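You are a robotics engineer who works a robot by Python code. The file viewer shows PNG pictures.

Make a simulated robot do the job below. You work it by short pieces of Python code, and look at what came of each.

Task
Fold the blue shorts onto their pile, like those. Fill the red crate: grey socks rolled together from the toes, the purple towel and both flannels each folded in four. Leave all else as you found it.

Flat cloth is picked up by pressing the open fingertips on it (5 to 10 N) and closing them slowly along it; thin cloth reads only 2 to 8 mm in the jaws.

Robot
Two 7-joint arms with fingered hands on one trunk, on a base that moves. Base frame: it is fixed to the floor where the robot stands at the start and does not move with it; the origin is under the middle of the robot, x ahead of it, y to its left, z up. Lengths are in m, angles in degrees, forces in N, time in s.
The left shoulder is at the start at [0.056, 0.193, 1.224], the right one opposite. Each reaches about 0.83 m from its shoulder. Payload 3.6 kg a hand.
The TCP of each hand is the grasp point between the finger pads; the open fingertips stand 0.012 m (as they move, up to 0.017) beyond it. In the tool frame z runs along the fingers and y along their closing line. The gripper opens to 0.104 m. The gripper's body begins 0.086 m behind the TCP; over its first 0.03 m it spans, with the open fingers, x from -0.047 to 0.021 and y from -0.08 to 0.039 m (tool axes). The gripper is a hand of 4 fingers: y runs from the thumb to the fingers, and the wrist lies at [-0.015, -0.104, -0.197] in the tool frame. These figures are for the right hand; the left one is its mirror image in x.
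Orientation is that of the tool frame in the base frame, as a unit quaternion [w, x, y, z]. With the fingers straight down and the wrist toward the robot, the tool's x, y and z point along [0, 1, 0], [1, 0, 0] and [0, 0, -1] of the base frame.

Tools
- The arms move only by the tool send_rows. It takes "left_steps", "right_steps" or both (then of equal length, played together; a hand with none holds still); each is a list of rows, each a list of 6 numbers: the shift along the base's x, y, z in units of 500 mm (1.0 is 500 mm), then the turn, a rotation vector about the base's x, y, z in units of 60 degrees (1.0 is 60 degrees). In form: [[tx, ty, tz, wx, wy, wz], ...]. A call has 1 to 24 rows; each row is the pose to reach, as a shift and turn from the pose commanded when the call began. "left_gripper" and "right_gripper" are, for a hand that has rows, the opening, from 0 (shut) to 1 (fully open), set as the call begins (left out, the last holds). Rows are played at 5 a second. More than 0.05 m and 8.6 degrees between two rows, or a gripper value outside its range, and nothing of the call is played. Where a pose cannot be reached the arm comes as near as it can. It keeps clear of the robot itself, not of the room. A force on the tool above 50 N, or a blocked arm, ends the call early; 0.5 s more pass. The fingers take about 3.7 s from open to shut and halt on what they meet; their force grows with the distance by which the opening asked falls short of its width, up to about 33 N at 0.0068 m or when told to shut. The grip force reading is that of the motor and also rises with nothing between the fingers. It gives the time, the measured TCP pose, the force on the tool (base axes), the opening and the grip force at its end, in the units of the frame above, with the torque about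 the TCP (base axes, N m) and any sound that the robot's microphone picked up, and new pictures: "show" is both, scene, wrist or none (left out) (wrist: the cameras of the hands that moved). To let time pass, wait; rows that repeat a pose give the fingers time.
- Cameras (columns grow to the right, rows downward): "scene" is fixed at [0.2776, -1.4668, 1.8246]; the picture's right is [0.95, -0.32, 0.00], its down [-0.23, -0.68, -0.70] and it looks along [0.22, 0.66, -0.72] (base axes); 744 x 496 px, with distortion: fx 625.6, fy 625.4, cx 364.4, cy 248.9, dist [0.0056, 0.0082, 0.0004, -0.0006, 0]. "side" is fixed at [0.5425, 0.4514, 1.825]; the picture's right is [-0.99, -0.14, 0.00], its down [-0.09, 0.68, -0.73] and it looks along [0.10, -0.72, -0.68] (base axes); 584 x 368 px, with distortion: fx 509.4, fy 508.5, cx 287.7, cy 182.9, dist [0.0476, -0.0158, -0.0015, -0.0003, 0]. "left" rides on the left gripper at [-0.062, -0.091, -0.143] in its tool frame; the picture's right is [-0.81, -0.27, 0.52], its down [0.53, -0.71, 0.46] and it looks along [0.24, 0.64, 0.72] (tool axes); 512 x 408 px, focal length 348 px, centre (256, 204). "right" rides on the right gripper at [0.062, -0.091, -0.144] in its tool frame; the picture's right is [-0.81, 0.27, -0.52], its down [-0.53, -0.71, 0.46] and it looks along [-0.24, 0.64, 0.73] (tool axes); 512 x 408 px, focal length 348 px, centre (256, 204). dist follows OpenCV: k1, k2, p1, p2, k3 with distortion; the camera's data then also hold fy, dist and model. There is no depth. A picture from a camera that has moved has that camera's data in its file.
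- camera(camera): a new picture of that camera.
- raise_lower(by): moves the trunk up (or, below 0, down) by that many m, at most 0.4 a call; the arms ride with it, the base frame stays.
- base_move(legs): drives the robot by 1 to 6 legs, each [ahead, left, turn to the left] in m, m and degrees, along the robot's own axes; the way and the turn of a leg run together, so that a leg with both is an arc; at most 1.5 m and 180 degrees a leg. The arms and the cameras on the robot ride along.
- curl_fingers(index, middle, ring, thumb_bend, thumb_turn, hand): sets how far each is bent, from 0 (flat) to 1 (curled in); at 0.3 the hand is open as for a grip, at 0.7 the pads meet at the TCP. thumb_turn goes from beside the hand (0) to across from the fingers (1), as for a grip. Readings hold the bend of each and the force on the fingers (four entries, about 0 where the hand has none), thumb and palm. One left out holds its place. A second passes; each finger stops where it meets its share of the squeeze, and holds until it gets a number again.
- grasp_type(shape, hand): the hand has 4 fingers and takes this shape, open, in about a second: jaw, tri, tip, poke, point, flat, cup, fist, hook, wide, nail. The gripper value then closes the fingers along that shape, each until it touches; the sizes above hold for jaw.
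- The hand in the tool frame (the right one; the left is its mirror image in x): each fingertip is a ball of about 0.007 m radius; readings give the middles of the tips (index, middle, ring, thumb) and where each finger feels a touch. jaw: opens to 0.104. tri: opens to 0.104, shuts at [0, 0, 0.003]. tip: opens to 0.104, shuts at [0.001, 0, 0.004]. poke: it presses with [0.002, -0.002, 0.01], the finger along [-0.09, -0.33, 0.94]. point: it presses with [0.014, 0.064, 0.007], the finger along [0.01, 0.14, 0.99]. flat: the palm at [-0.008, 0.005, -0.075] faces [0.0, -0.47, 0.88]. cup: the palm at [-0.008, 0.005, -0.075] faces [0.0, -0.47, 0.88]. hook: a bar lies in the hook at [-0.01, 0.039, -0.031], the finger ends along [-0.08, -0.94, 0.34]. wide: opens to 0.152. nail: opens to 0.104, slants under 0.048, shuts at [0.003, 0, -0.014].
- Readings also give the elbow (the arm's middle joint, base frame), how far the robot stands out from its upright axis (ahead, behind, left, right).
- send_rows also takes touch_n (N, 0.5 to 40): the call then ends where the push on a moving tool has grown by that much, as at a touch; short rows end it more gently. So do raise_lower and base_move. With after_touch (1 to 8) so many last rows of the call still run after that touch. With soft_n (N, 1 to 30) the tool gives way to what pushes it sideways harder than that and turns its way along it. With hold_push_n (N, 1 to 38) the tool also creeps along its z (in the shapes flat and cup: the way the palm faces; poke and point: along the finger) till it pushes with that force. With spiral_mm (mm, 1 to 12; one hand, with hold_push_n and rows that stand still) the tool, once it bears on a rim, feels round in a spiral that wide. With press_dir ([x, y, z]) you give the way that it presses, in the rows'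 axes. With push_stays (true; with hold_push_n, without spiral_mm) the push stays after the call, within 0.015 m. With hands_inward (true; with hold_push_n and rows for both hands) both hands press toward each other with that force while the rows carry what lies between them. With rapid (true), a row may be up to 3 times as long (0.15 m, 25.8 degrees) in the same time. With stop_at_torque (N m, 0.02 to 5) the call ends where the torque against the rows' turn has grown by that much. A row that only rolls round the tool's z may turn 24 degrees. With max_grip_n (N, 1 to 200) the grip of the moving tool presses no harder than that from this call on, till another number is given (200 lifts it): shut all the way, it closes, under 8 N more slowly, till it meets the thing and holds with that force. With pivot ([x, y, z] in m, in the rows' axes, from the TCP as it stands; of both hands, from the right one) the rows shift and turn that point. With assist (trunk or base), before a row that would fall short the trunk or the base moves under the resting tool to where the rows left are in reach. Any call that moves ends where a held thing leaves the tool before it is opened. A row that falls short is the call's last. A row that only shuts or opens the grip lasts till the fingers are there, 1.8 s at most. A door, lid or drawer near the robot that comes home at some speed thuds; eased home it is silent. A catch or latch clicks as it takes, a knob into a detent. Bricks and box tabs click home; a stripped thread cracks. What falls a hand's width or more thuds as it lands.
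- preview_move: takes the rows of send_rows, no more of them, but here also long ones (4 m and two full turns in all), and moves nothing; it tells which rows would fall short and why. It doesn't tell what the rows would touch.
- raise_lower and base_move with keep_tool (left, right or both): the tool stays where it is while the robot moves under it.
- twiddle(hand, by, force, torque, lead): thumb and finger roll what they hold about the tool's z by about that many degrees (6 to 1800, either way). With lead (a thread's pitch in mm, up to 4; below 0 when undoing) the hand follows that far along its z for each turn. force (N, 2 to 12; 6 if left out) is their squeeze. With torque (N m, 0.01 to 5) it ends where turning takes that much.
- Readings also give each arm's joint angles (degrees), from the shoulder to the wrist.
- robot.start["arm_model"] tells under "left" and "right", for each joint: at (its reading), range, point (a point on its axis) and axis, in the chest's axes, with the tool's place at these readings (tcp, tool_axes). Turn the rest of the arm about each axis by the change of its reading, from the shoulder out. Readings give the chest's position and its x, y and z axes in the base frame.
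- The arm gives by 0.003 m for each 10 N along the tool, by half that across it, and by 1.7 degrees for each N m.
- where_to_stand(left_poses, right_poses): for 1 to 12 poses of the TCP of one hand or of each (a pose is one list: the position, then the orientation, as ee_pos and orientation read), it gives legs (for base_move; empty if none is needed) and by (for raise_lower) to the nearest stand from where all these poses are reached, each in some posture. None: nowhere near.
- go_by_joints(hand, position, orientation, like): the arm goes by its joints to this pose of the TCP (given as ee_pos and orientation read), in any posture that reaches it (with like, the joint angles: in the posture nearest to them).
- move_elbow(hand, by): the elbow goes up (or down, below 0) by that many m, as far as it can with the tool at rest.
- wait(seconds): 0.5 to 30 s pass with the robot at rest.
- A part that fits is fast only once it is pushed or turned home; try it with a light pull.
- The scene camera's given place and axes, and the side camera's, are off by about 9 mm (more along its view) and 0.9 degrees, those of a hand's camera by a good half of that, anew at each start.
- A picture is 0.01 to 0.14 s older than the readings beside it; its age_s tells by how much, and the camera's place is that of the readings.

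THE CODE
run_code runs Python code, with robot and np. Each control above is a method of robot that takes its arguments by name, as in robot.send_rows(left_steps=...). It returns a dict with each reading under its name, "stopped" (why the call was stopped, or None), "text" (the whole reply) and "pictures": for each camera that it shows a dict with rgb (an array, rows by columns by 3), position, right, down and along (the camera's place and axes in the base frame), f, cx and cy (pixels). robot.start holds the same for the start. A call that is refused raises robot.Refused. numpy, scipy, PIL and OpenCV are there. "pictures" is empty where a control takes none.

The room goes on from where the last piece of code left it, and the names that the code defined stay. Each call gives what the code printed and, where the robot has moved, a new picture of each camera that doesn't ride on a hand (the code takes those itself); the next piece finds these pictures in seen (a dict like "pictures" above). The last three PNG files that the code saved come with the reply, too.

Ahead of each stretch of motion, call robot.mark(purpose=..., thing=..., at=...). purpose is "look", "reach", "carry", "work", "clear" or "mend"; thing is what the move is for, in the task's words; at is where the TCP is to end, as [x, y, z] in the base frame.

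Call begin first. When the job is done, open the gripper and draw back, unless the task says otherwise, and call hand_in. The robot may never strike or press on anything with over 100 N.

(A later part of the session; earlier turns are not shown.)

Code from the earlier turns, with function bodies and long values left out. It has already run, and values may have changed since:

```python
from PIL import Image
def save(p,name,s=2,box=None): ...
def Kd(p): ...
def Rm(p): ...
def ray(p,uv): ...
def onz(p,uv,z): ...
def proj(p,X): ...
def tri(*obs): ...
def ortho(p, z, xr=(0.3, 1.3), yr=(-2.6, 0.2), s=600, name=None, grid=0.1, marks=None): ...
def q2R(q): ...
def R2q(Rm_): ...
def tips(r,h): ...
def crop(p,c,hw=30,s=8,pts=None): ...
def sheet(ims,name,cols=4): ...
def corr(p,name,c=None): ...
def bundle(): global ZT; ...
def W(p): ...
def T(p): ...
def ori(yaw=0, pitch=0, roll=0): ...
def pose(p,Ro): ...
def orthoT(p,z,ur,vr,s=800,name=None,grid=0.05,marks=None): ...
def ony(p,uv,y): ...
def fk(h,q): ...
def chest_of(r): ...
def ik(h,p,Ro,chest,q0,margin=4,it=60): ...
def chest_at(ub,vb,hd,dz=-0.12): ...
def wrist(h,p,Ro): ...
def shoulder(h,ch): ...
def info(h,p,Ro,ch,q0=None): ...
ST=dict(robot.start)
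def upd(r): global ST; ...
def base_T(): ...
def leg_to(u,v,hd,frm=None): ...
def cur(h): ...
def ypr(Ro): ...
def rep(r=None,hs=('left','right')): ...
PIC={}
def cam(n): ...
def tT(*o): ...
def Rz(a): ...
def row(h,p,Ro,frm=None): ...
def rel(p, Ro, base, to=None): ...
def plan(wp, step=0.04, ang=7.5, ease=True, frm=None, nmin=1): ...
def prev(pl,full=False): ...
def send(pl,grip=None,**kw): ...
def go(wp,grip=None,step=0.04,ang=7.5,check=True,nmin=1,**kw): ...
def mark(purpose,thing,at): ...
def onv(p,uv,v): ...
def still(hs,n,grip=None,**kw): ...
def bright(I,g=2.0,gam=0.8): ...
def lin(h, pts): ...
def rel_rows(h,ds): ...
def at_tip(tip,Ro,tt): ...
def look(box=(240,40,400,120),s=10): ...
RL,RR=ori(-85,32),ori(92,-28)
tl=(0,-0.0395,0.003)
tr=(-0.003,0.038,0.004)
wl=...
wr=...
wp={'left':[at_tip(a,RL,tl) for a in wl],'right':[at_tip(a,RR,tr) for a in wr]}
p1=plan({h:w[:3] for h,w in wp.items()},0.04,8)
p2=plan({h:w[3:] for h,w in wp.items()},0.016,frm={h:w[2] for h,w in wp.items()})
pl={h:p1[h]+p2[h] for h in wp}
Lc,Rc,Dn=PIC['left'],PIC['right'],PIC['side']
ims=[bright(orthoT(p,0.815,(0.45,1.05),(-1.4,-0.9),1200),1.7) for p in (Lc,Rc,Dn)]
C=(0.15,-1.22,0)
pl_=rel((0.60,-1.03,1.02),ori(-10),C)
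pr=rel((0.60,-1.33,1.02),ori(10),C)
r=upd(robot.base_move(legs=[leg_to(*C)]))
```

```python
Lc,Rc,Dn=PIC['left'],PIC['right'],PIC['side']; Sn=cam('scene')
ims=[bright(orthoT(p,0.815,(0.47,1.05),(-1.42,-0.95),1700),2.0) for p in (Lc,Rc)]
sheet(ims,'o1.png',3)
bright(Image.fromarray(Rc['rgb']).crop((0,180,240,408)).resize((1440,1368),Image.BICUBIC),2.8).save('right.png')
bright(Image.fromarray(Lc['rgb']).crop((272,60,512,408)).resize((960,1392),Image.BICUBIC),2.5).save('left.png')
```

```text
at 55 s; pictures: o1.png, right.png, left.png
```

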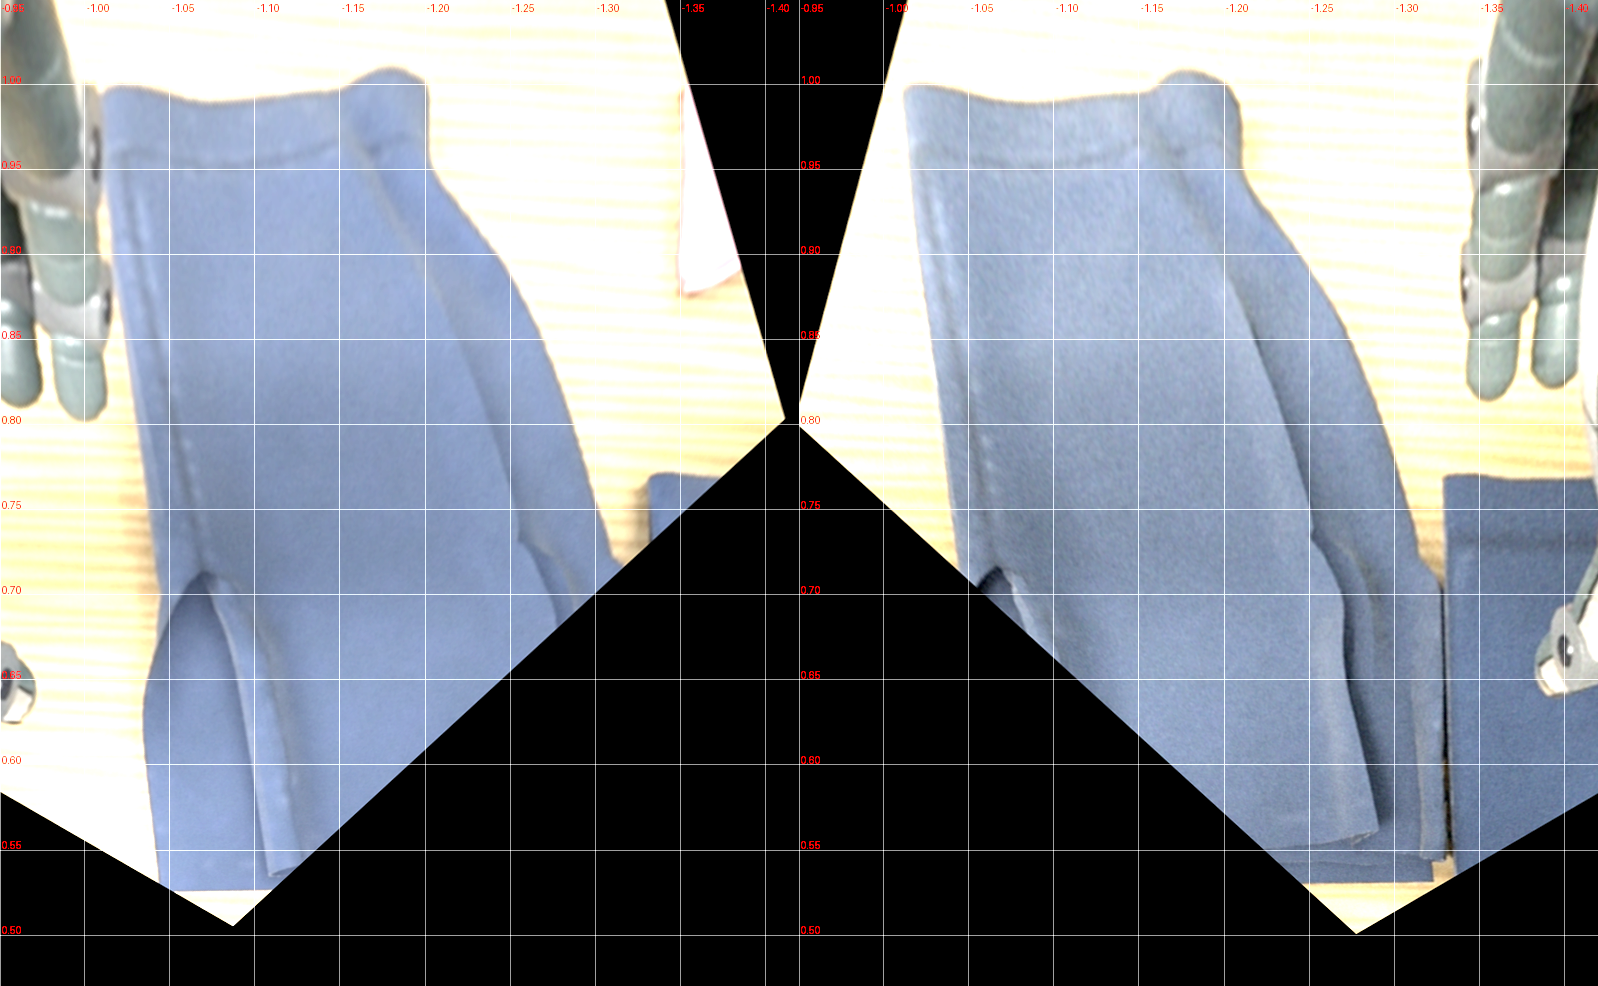

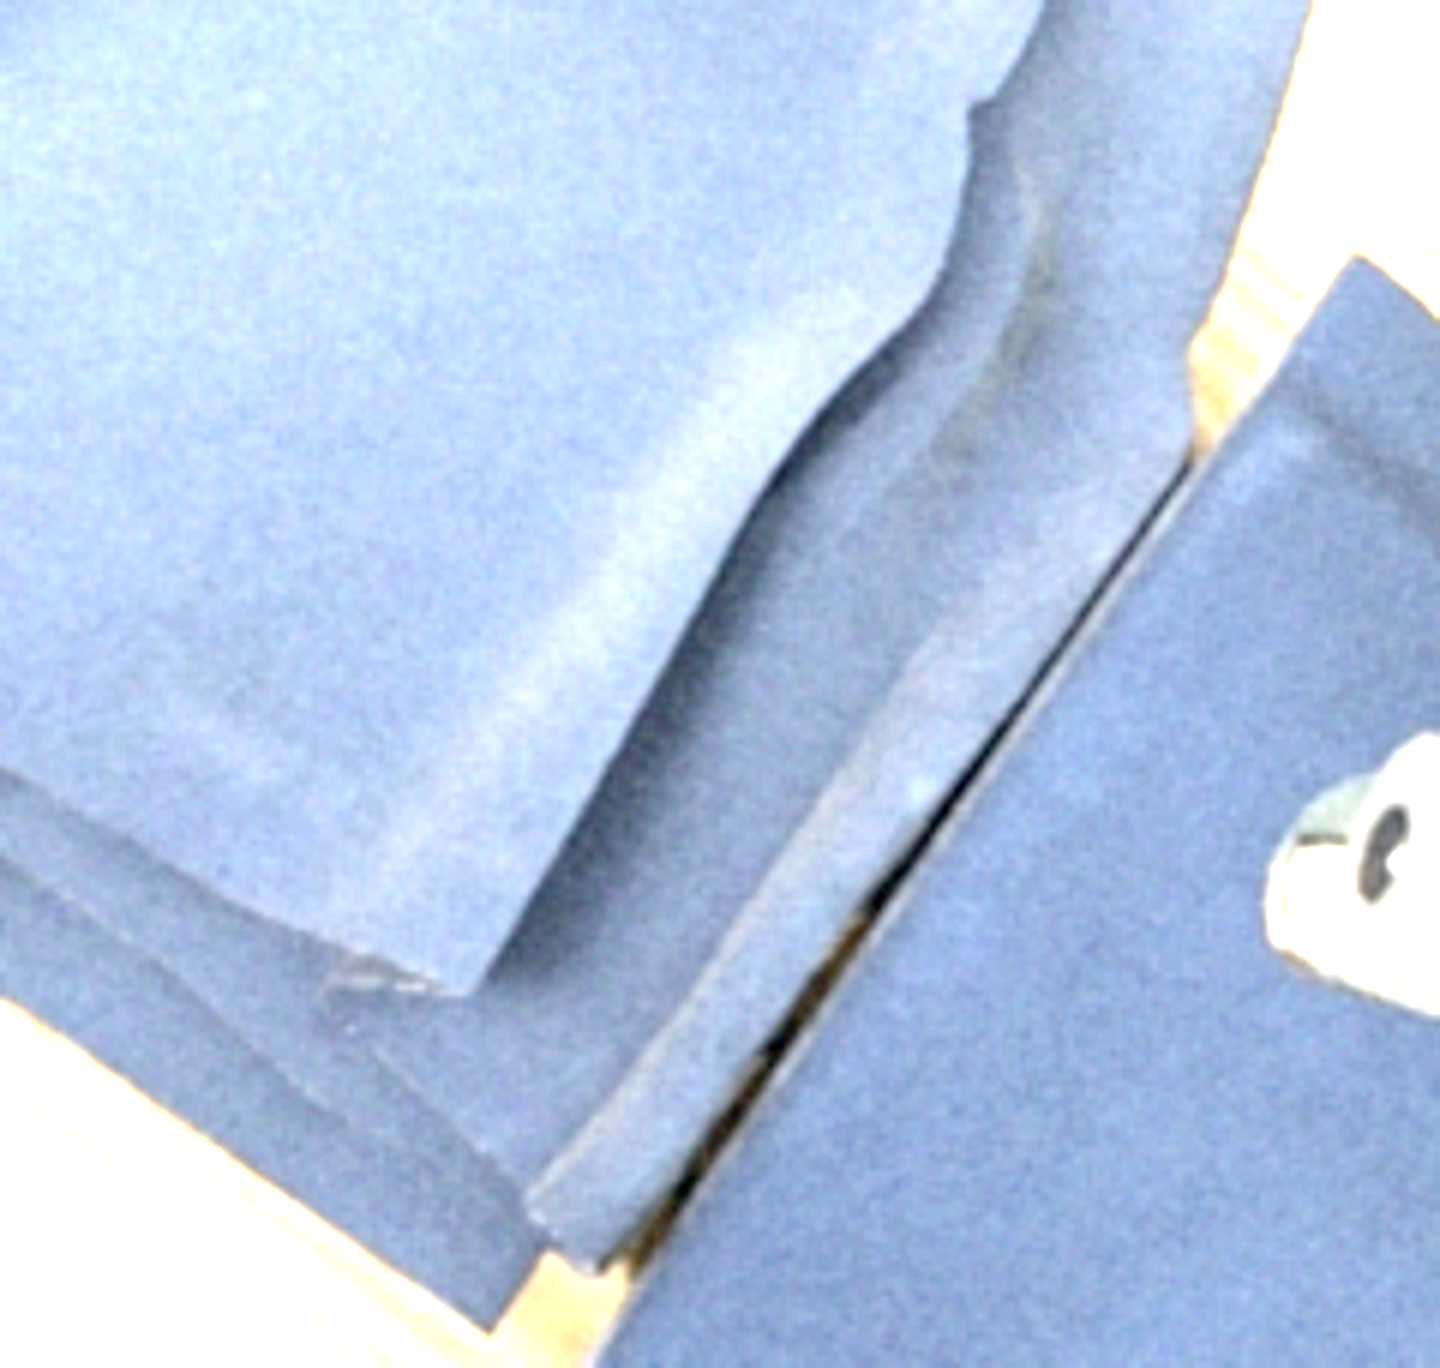

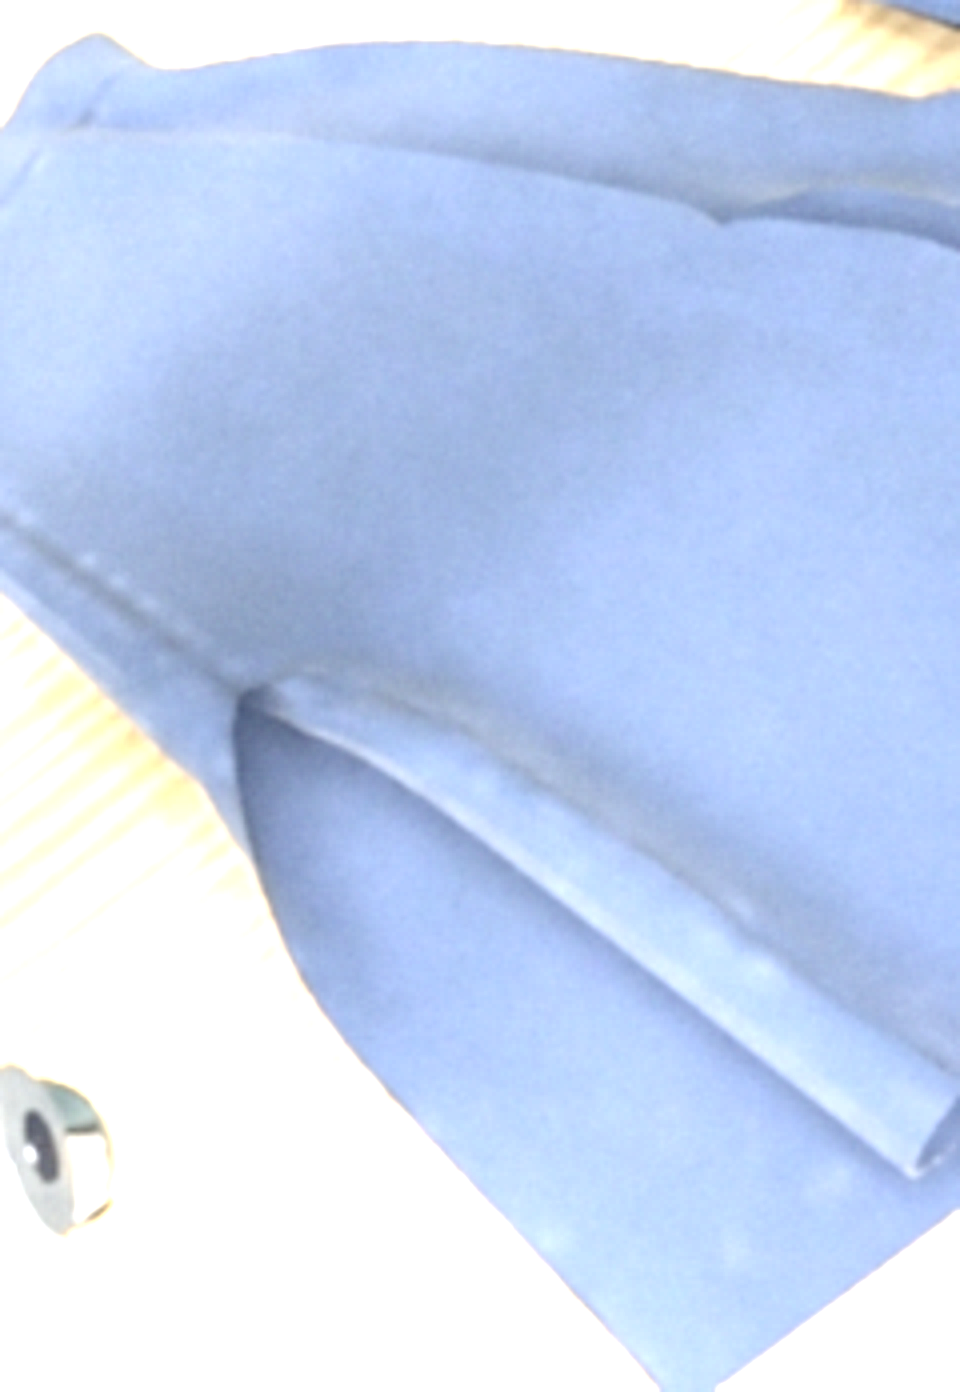

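```python
mark('mend','blue shorts',(0.645,-1.102,0.821))
wp={'left':[((0.64,-1.095,0.89),ori(-68)),((0.645,-1.102,0.8215),ori(-80))],'right':[((0.635,-1.305,0.89),ori(10)),((0.64,-1.302,0.8155),ori(10))]}
r=go(wp,grip={'left':0.36},step=0.035,ang=8)
look((240,30,420,120),9)
```

```text
left p [ 0.6447 -1.1016  0.8212] ypr [-80.   -0.   -0.2] F [-0.1, 0.4, 0.5] w 0.038 gf 0.0 ff [0.0, 0.0, 0.0, 0.0, 0.0, 0.0] q [99, 51, -84, 98, 100, -52, -42] elb [ 0.43 -0.8   1.06]
right p [ 0.64   -1.3016  0.8159] ypr [10.3  0.1 -0.1] F [-0.3, 1.2, 1.9] w 0.0619 gf 0.1 ff [0.0, 0.0, 0.9, 0.1, 0.0, 0.0] q [81, 41, -70, 120, 29, -80, 62] elb [ 0.42 -1.6   0.99]
base [ 0.146 -1.218 -0.15 ] t 57.4
at 57 s; pictures: scene, side, right.png, left.png, side.png
```

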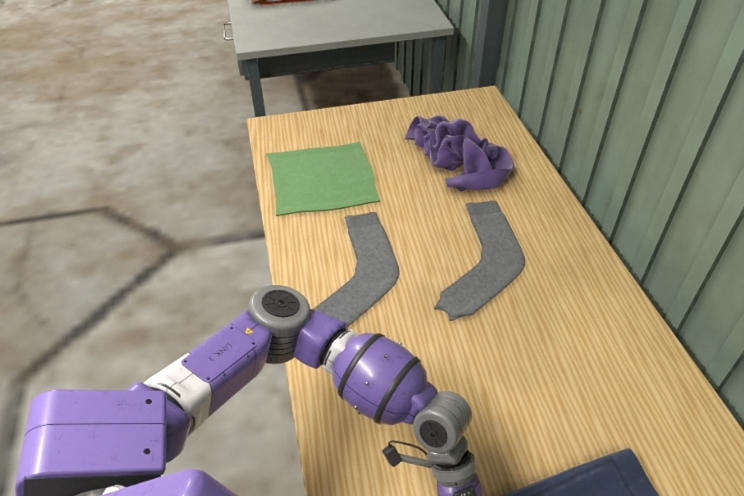

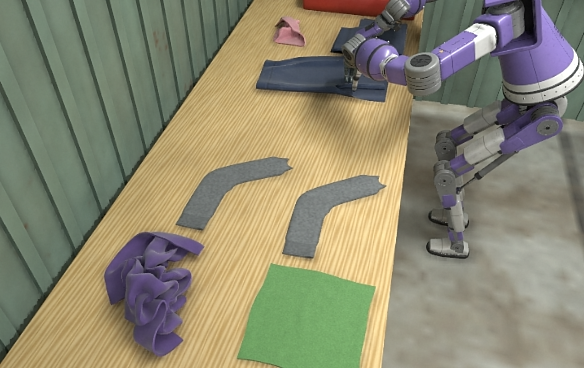

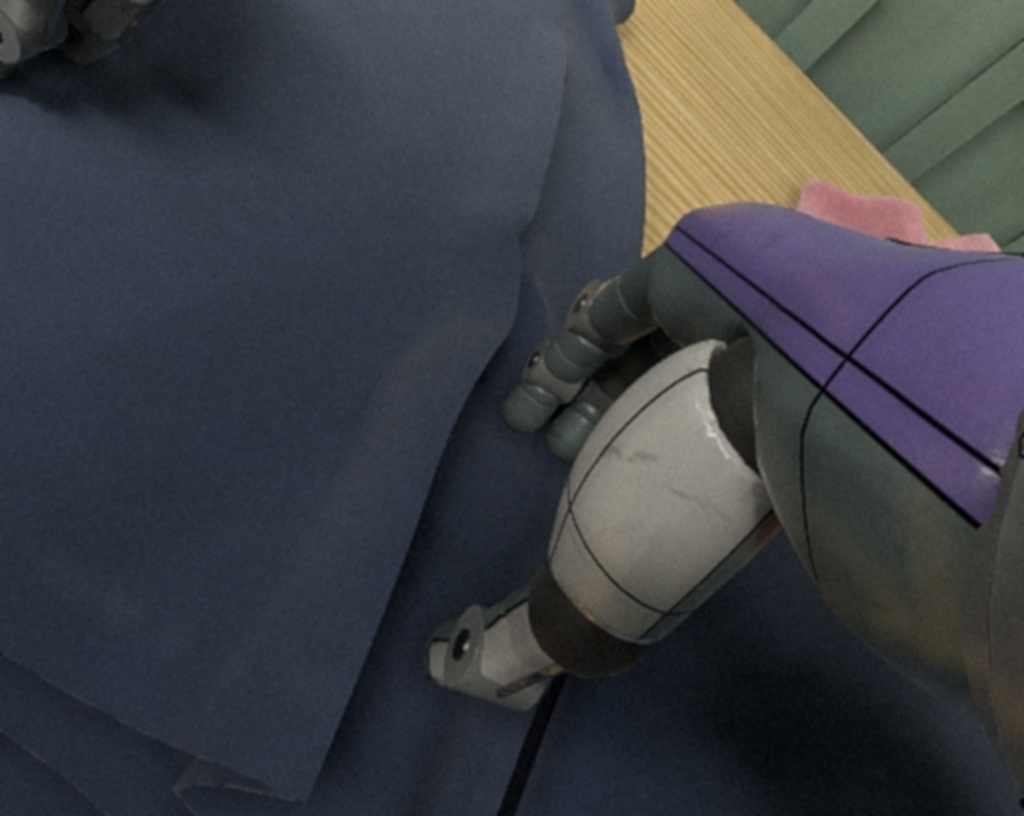

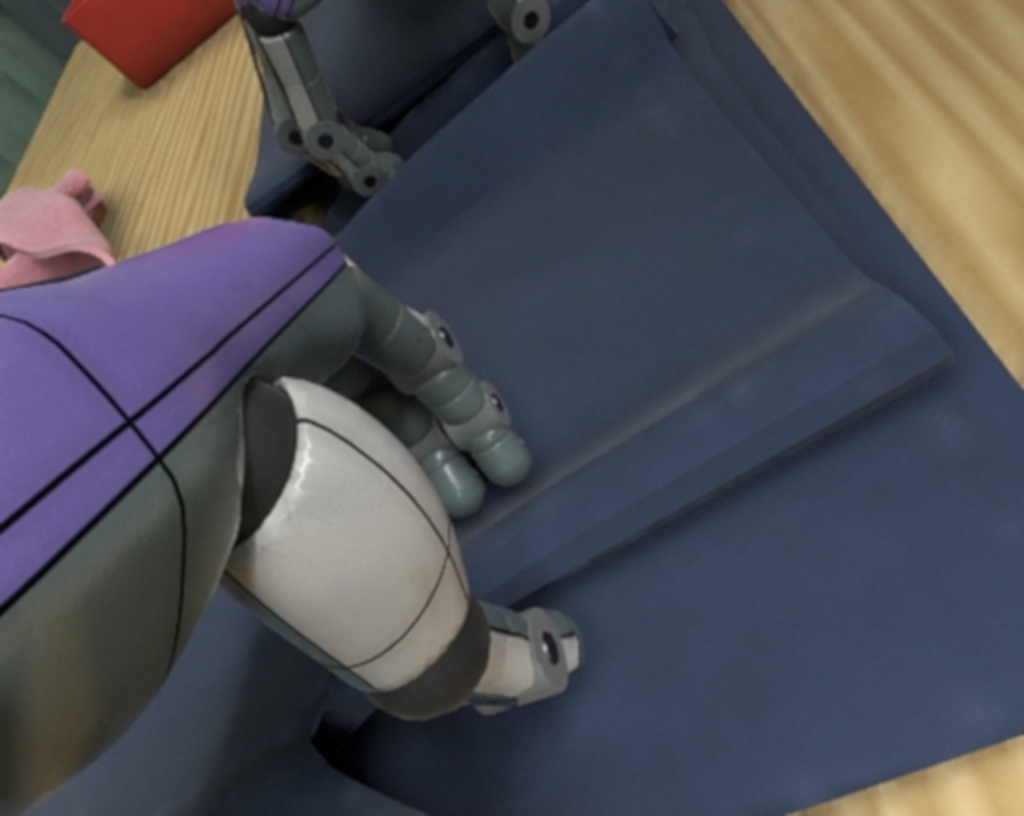

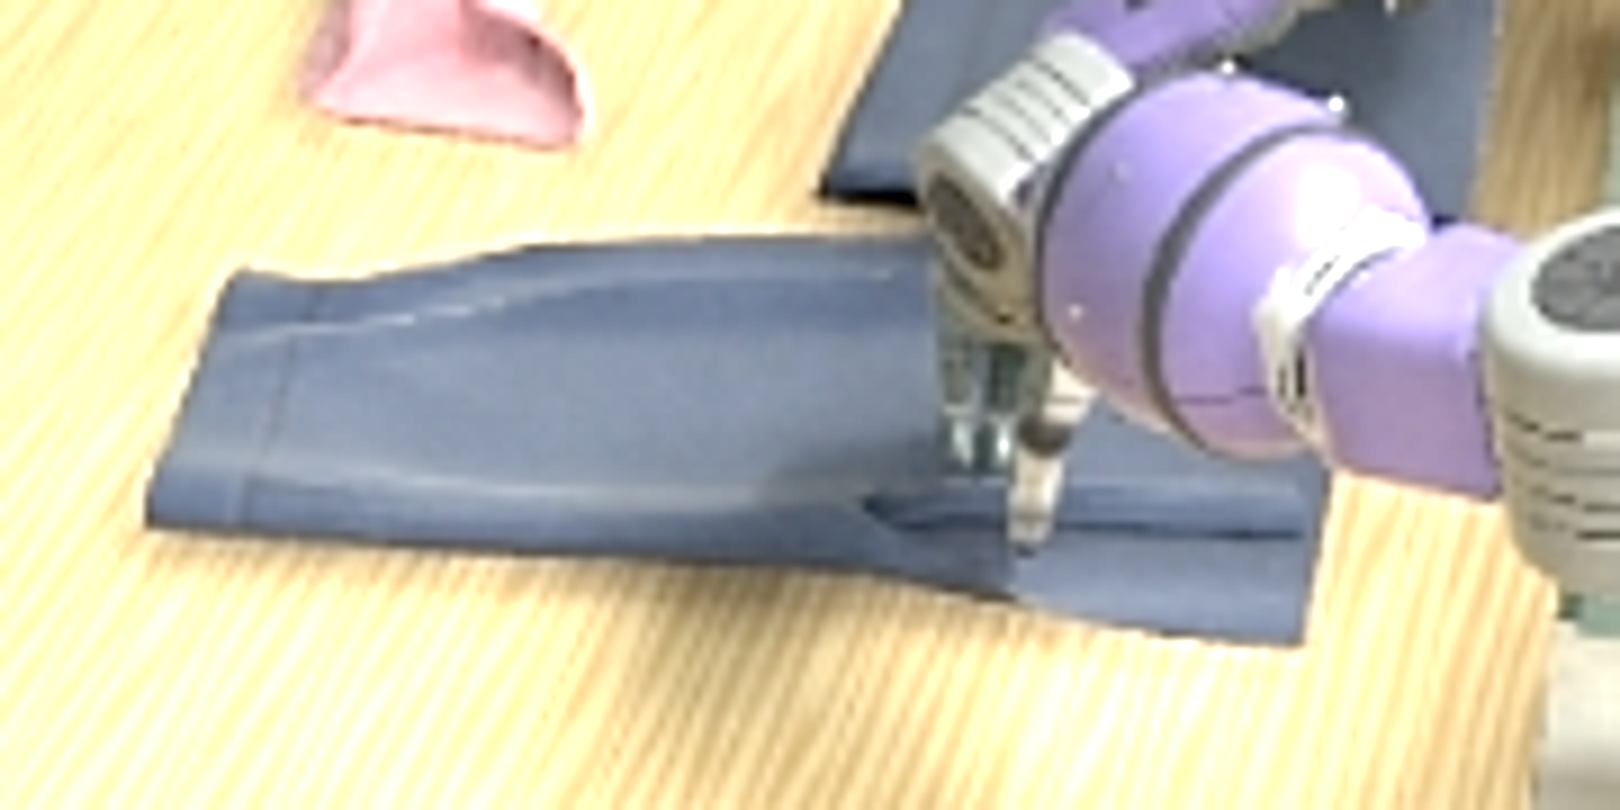

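```python
mark('mend','blue shorts',(0.636,-1.05,0.826))
pl={'left':rel_rows('left',[(0,0,-0.001)]*7),'right':rel_rows('right',[(0,0.001,-0.0018)]*7)}
r=send(pl,grip={'left':0}); rep(r)
save(cam('left'),'a.png',2)
r=go({'left':[((0.642,-1.085,0.827),None),((0.636,-1.048,0.827),ori(-84))]},step=0.012); rep()
save(cam('right'),'right.png',2);save(cam('left'),'left.png',2)
```

```text
left p [ 0.6456 -1.1018  0.8206] ypr [-79.8  -0.   -0.1] F [-0.1, 0.0, 0.4] w 0.0 gf 0.0 ff [0.1, 0.1, 0.1, 0.0, 0.1, 0.0] q [99, 51, -84, 98, 100, -52, -42] elb [ 0.43 -0.81  1.06]
right p [ 0.6402 -1.3012  0.8152] ypr [10.3  0.2 -0.1] F [-0.2, 1.2, 3.4] w 0.0621 gf 0.0 ff [0.0, 0.0, 1.0, 0.0, 0.0, 0.1] q [81, 41, -70, 120, 29, -80, 62] elb [ 0.42 -1.6   0.99]
base [ 0.146 -1.218 -0.15 ] t 59.3 
left p [ 0.6356 -1.0488  0.8263] ypr [-84.2   0.1   0.1] F [-0.1, -2.2, 0.4] w 0.0 gf 33.2 ff [0.0, 0.1, 0.1, 0.0, 0.1, 0.0] q [99, 57, -82, 97, 107, -57, -55] elb [ 0.4  -0.78  1.07]
base [ 0.146 -1.218 -0.15 ] t 61.5 
left p [ 0.6356 -1.0488  0.8263] ypr [-84.2   0.1   0.1] F [-0.1, -2.2, 0.4] w 0.0 gf 33.2 ff [0.0, 0.1, 0.1, 0.0, 0.1, 0.0] q [99, 57, -82, 97, 107, -57, -55] elb [ 0.4  -0.78  1.07]
right p [ 0.64   -1.3007  0.8142] ypr [10.4 -0.  -0.2] F [1.1, 2.9, 2.0] w 0.0302 gf 0.5 ff [0.0, 0.0, 1.7, 0.0, 0.0, 0.1] q [81, 41, -70, 120, 29, -80, 62] elb [ 0.42 -1.6   0.99]
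base [ 0.146 -1.218 -0.15 ] t 61.5
at 62 s; pictures: scene, side, a.png, right.png, left.png
```

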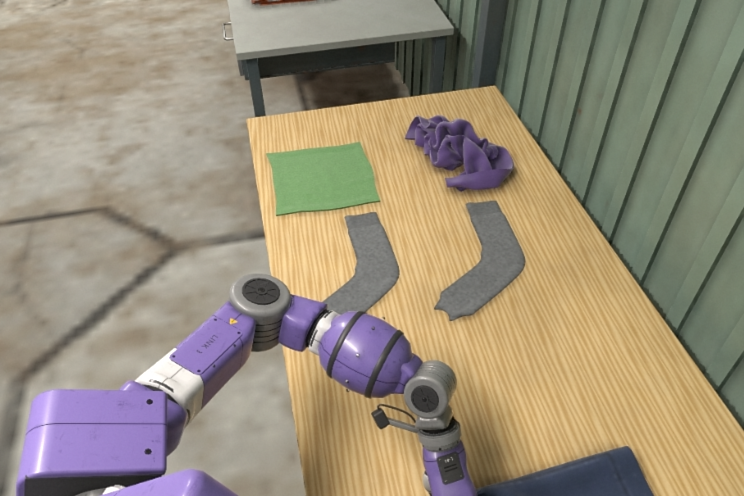

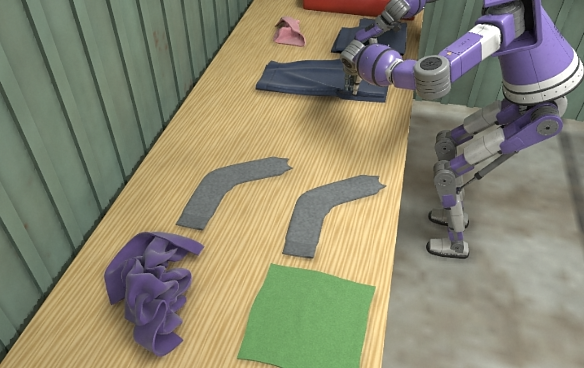

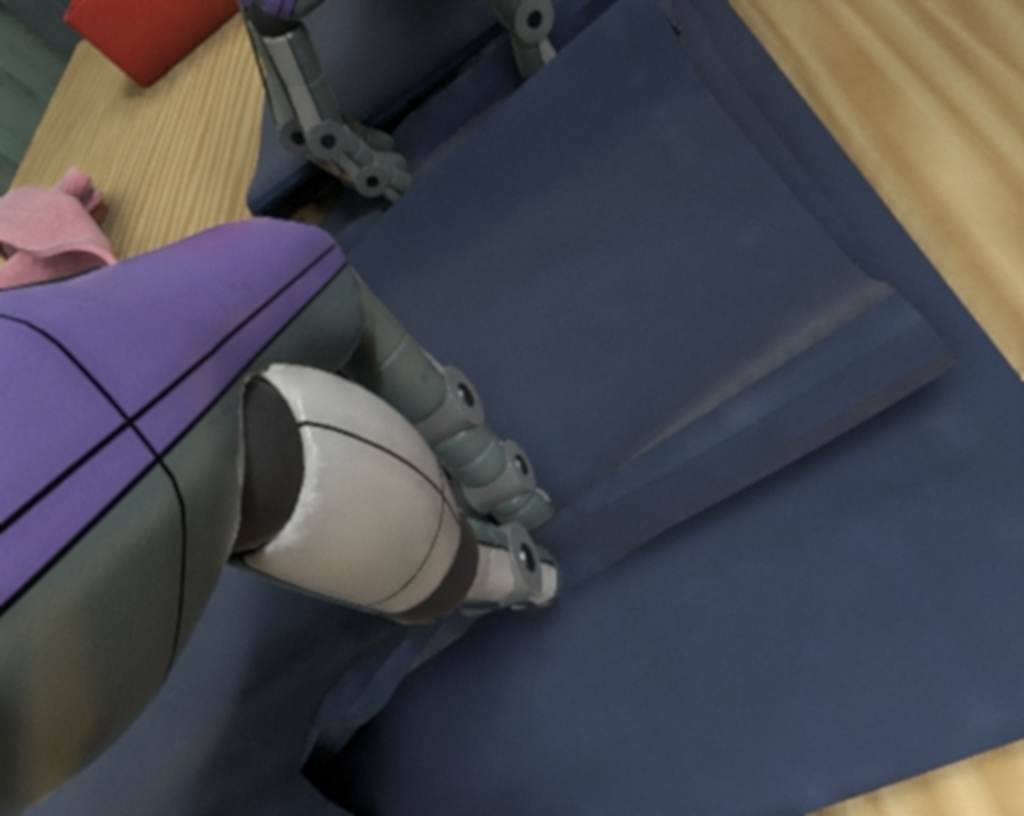

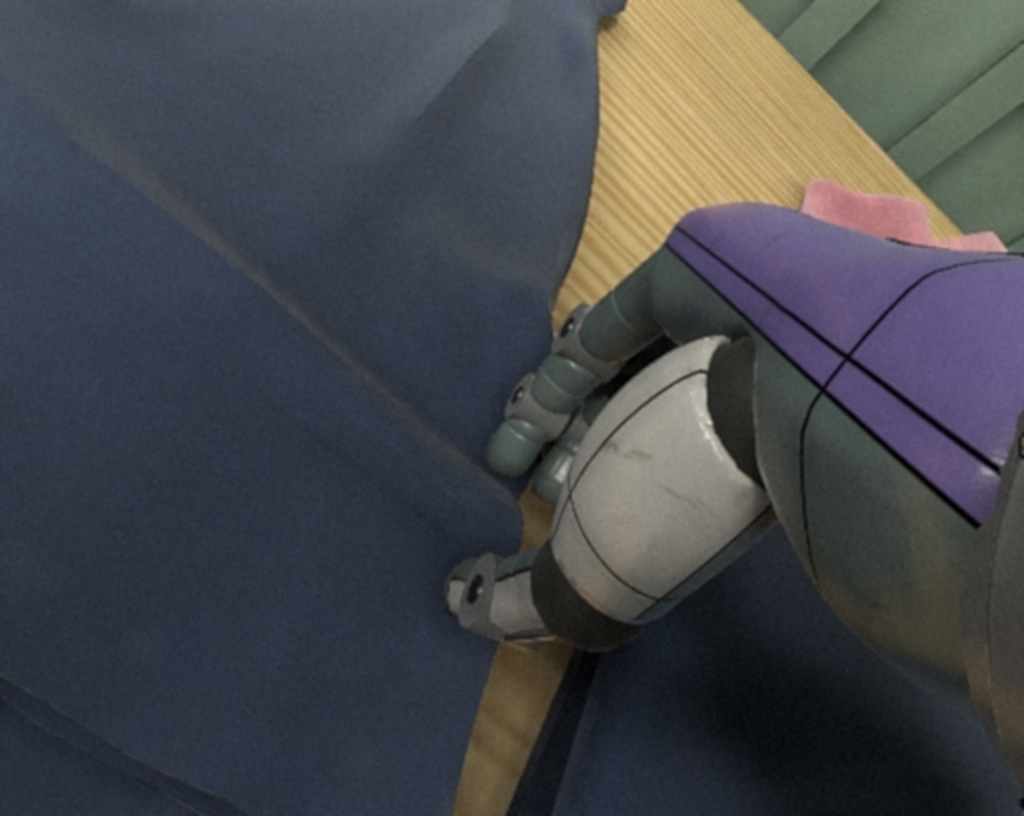

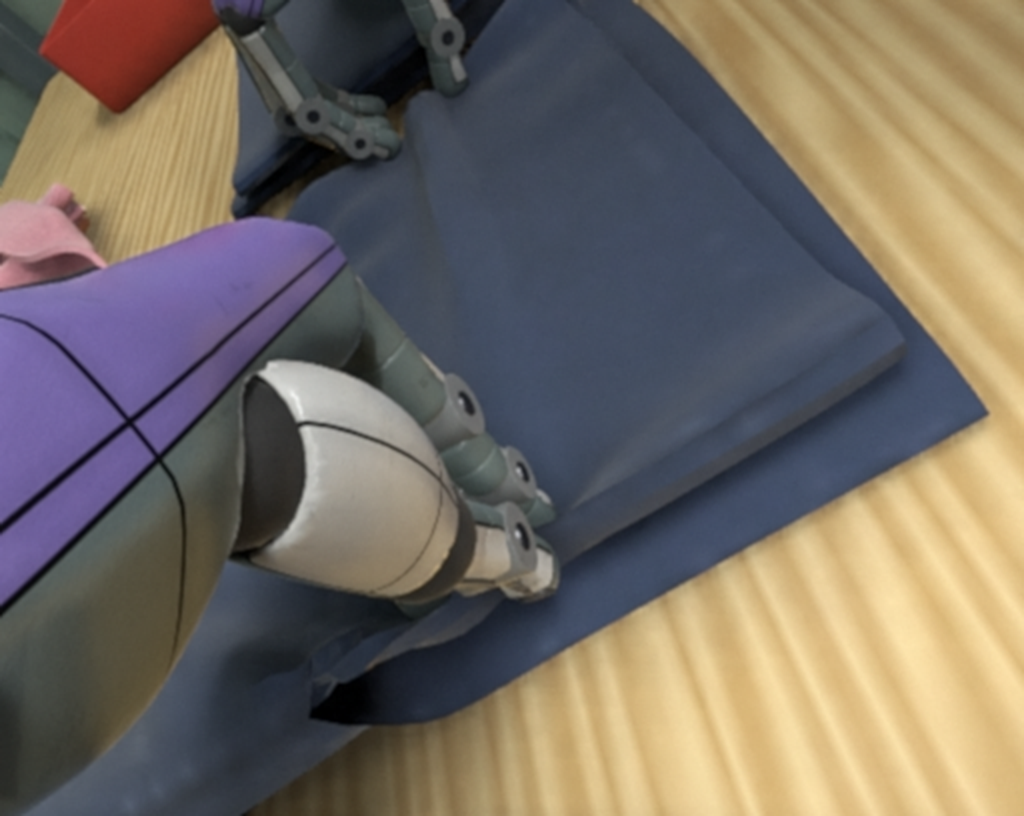

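```python
print(ST['right_bend'],ST['right_fingertips'],ST['right_shape'])
mark('clear','blue shorts',(0.68,-1.27,0.90))
p,Ro=cur('left'); q,Rq=cur('right')
p1={'left':rel_rows('left',[(0,0,0.0),(0,0,0.001),(0,0,0.003),(0,0,0.008)]),'right':rel_rows('right',[(0,0.001,0.006),(0,0.002,0.014),(0,0.003,0.022),(0,0.004,0.03)])}
p2=plan({'left':[((0.64,-1.05,0.87),ori(-72)),((0.68,-1.05,0.93),ori(-5))],'right':[((0.645,-1.29,0.875),ori(10)),((0.68,-1.26,0.93),ori(5))]},0.035,8,frm={h:p1[h][-1] for h in p1})
pl={h:p1[h]+p2[h] for h in p1}; print(prev(pl))
r=send(pl,grip={'left':0.7,'right':0.7}); rep(r)
look((240,30,420,120),9)
ims=[bright(orthoT(p,0.815,(0.47,1.05),(-1.42,-0.95),1300),1.7) for p in (PIC['left'],PIC['right'],PIC['side'])]
sheet(ims,'o1.png',3)
```

```text
[0.6, 0.6, 0.62, 0.58, 1.0] [[0.0057, 0.0206, 0.0042], [-0.0111, 0.0205, 0.004], [-0.027, 0.0178, 0.0001], [0.0005, -0.0219, 0.0027]] jaw
every row is in reach
left p [ 0.6807 -1.0491  0.931 ] ypr [-4.7  0.  -0.2] F [-0.4, 0.2, 0.4] w 0.0742 gf 0.0 ff [0.0, 0.0, 0.0, 0.1, 0.0, 0.0] q [112, 56, -83, 119, 54, -73, 62] elb [ 0.42 -0.78  1.12]
right p [ 0.6802 -1.2603  0.9291] ypr [ 5.  -0.   0.3] F [-0.4, 0.3, 0.1] w 0.0719 gf 0.1 ff [0.1, 0.0, 0.0, 0.0, 0.1, 0.0] q [96, 30, -64, 114, 40, -95, 64] elb [ 0.49 -1.54  1.03]
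base [ 0.146 -1.218 -0.15 ] t 65.0
at 65 s; pictures: scene, side, left.png, side.png, o1.png
```

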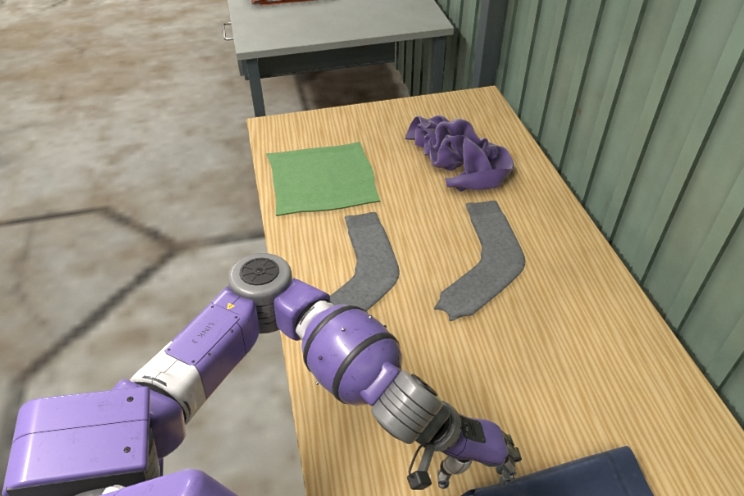

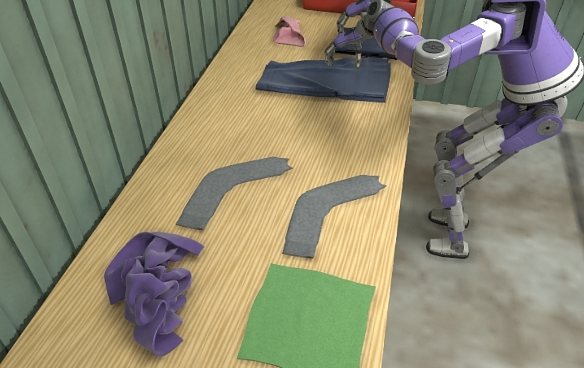

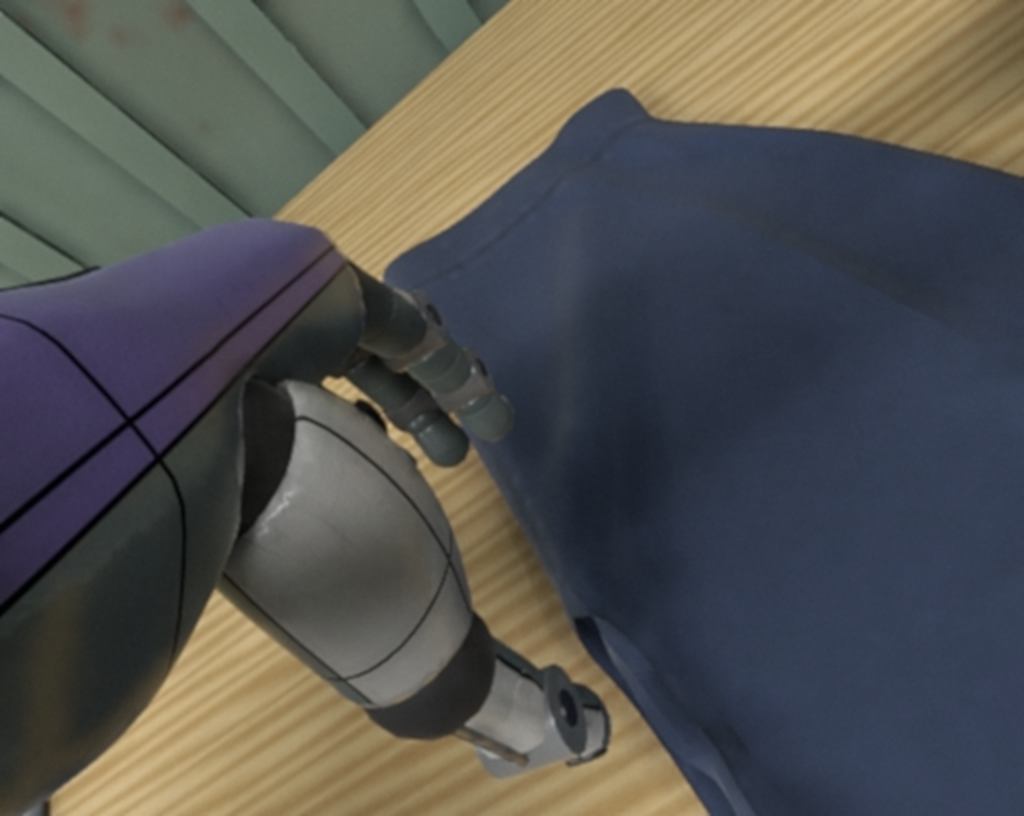

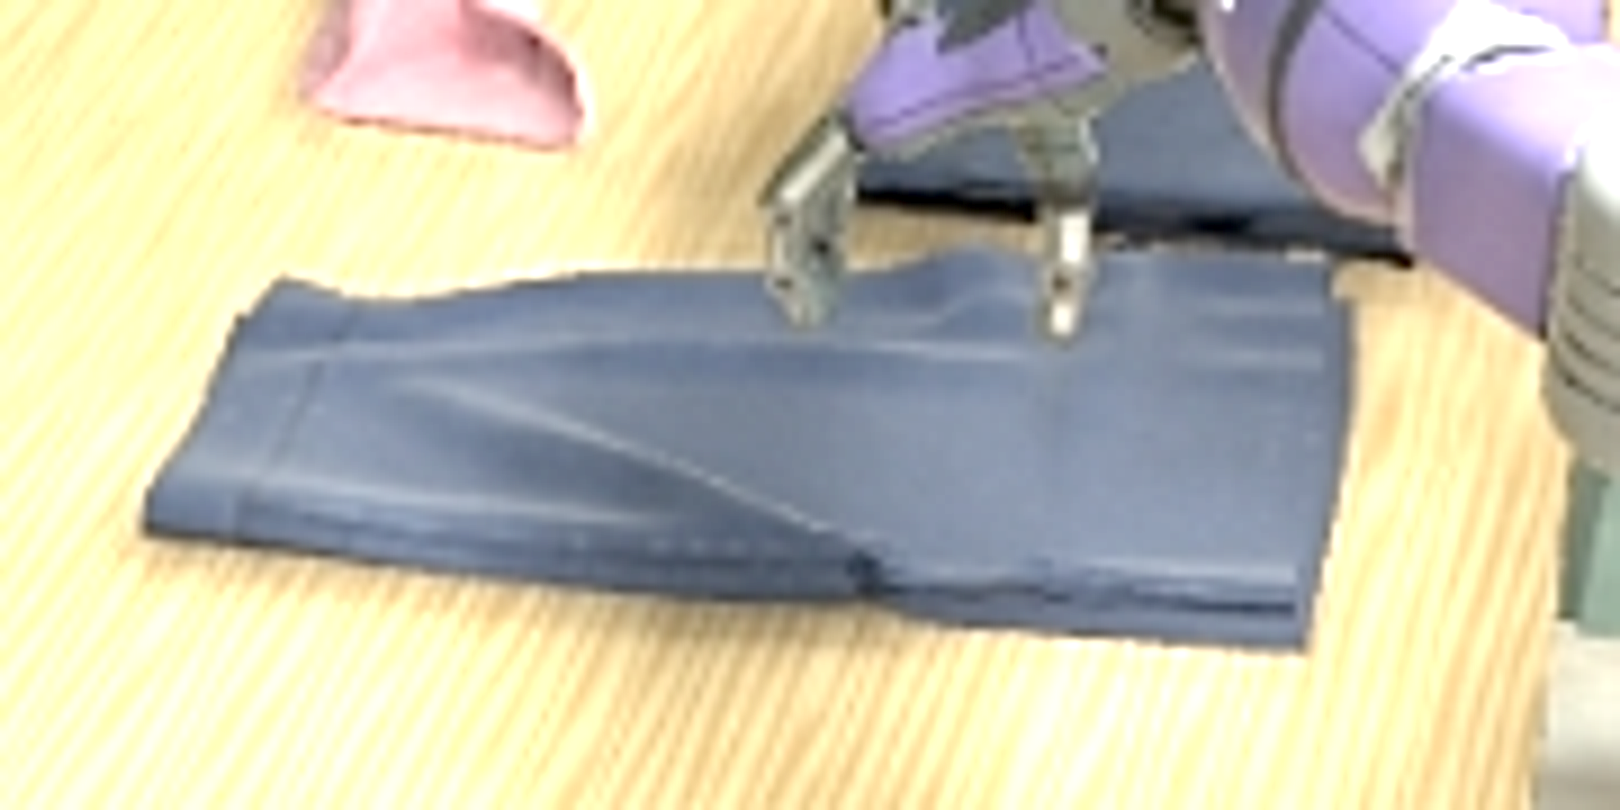

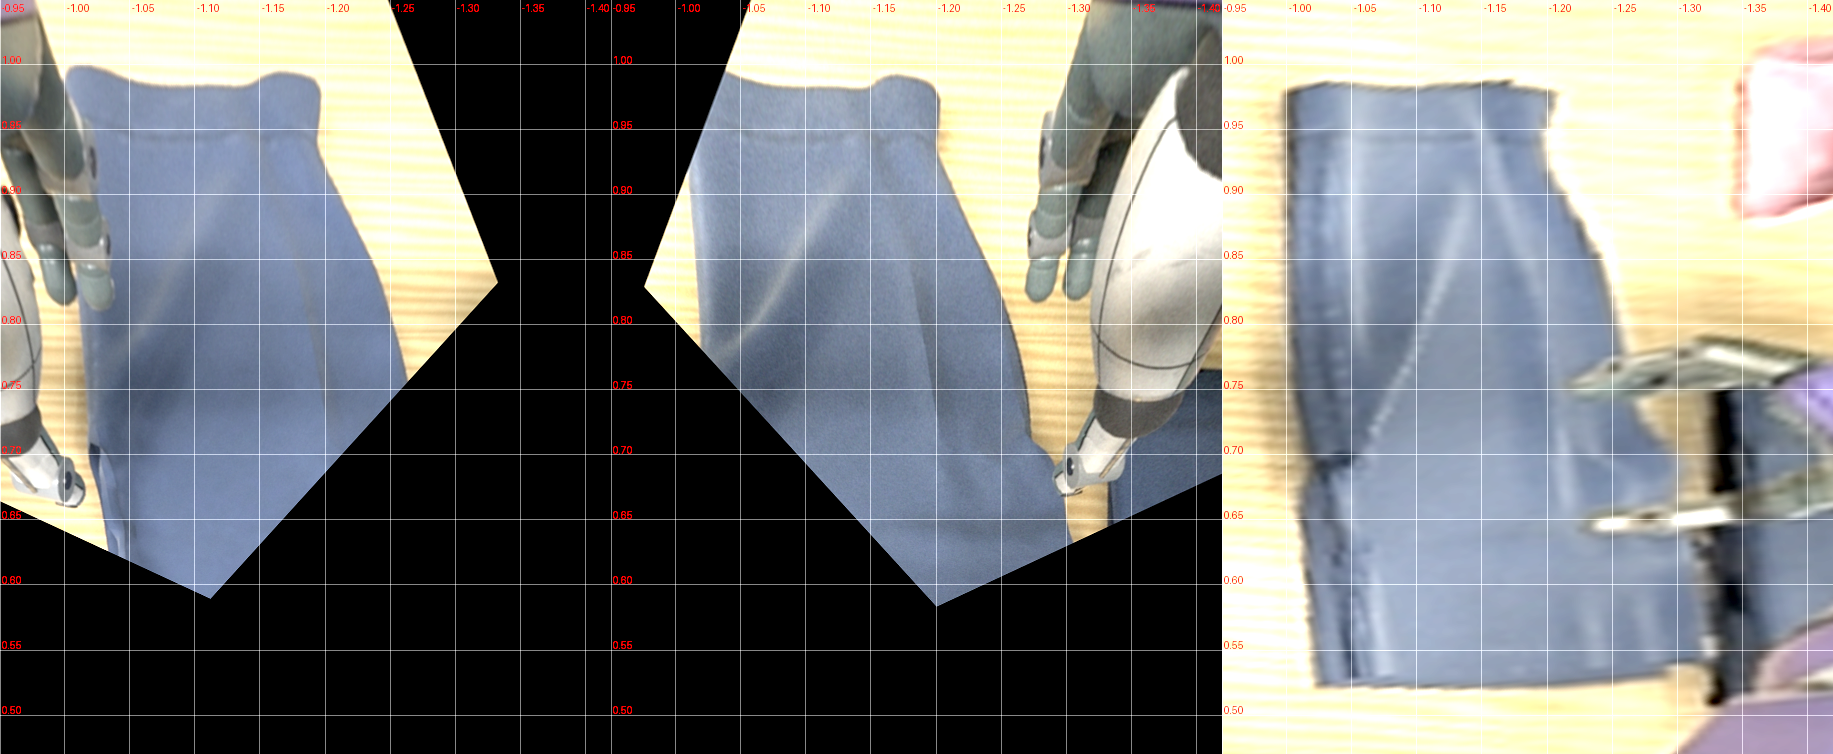

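```python
gl,gr=(0.72,-1.062),(0.724,-1.226)
E=(0.05,-1.46,0)
dv=-0.318
def both(f): return {'left':f('left',gl,-7),'right':f('right',gr,3)}
def seqf(h,g,y):
    s=[((g[0],g[1],0.815),ori(y)),((g[0],g[1],0.95),ori(y)),((g[0]+0.05,g[1],1.10),ori(y,20))]
    for u,z,pt in ((0.80,1.09,22),(0.70,0.99,30),(0.6,0.9,42),(0.525,0.85,52),(0.47,0.86,52)):
        s.append(rel((u,g[1]+dv,z),ori(y+2,pt),E))
    return s
print(prev(both(seqf),True))
```

```text
every row is in reach
at 65 s; pictures: scene, side
```

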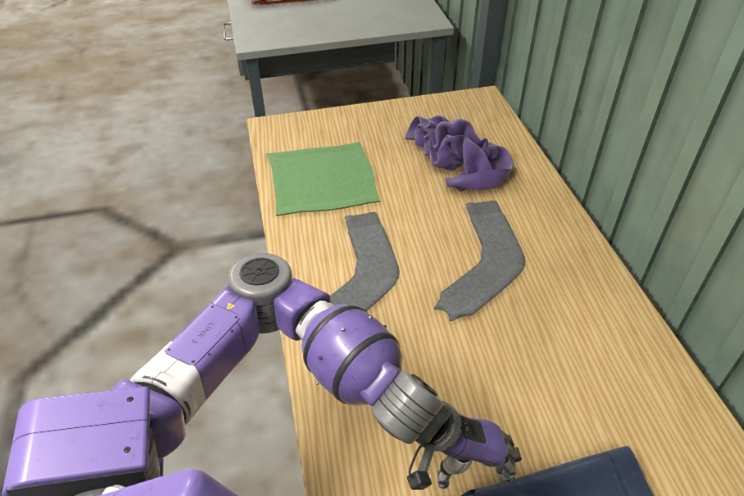

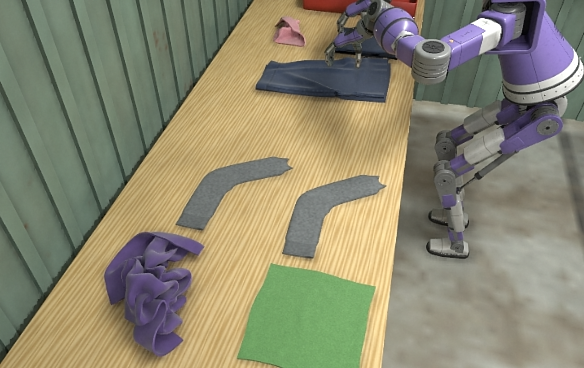

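```python
mark('reach','blue shorts',(0.724,-1.226,0.815))
r=go({'left':[((0.716,-1.06,0.86),ori(-3)),((0.72,-1.06,0.819),ori(-3))],'right':[((0.72,-1.228,0.86),ori(5)),((0.724,-1.226,0.819),ori(5))]},step=0.03)
r=still(['left','right'],4,hold_push_n=8)
mark('work','blue shorts',(0.724,-1.226,0.815))
r=still(['left','right'],12,grip={'left':0,'right':0},hold_push_n=8)
look((240,30,420,120),9)
```

```text
left p [ 0.7192 -1.0603  0.8191] ypr [-3.5 -0.2 -0. ] F [-0.3, 0.1, 0.7] w 0.0742 gf 0.1 ff [0.0, 0.0, 0.0, 0.0, 0.0, 0.0] q [102, 48, -89, 105, 42, -62, 65] elb [ 0.44 -0.81  1.07]
right p [ 0.7238 -1.2263  0.8196] ypr [ 4.5  0.1 -0.2] F [-0.6, -0.3, 0.3] w 0.0719 gf 0.1 ff [0.0, 0.1, 0.0, 0.0, 0.0, 0.1] q [89, 22, -72, 95, 29, -80, 63] elb [ 0.48 -1.5   0.99]
base [ 0.146 -1.218 -0.15 ] t 66.8 
left p [ 0.7195 -1.061   0.8152] ypr [-3.7  0.2  0. ] F [-0.9, 1.0, 6.1] w 0.0697 gf 0.1 ff [0.0, 0.1, 0.0, 0.1, 0.0, 0.0] q [101, 48, -89, 104, 40, -61, 65] elb [ 0.44 -0.82  1.07]
right p [ 0.7237 -1.226   0.8145] ypr [ 4.5  0.4 -0.2] F [-0.9, -0.2, 8.1] w 0.0716 gf 0.0 ff [0.0, 0.1, 0.1, 0.0, 0.0, 0.0] q [88, 22, -72, 95, 28, -79, 63] elb [ 0.48 -1.5   0.99]
base [ 0.146 -1.218 -0.15 ] t 68.1 
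left p [ 0.7206 -1.0613  0.8179] ypr [-3.3  0.1  0.2] F [0.9, -0.4, 8.0] w 0.0008 gf 32.7 ff [0.0, 0.0, 0.0, 0.1, 0.1, 0.0] q [101, 48, -89, 104, 41, -62, 65] elb [ 0.44 -0.82  1.07]
right p [ 0.724  -1.2251  0.8175] ypr [4.7 0.2 0.1] F [-0.2, 0.9, 8.0] w 0.0 gf 32.7 ff [0.0, 0.0, 0.0, 0.0, 0.1, 0.1] q [89, 22, -72, 95, 28, -80, 63] elb [ 0.48 -1.5   0.99]
base [ 0.146 -1.218 -0.15 ] t 74.1
at 74 s; pictures: scene, side, right.png, left.png, side.png
```

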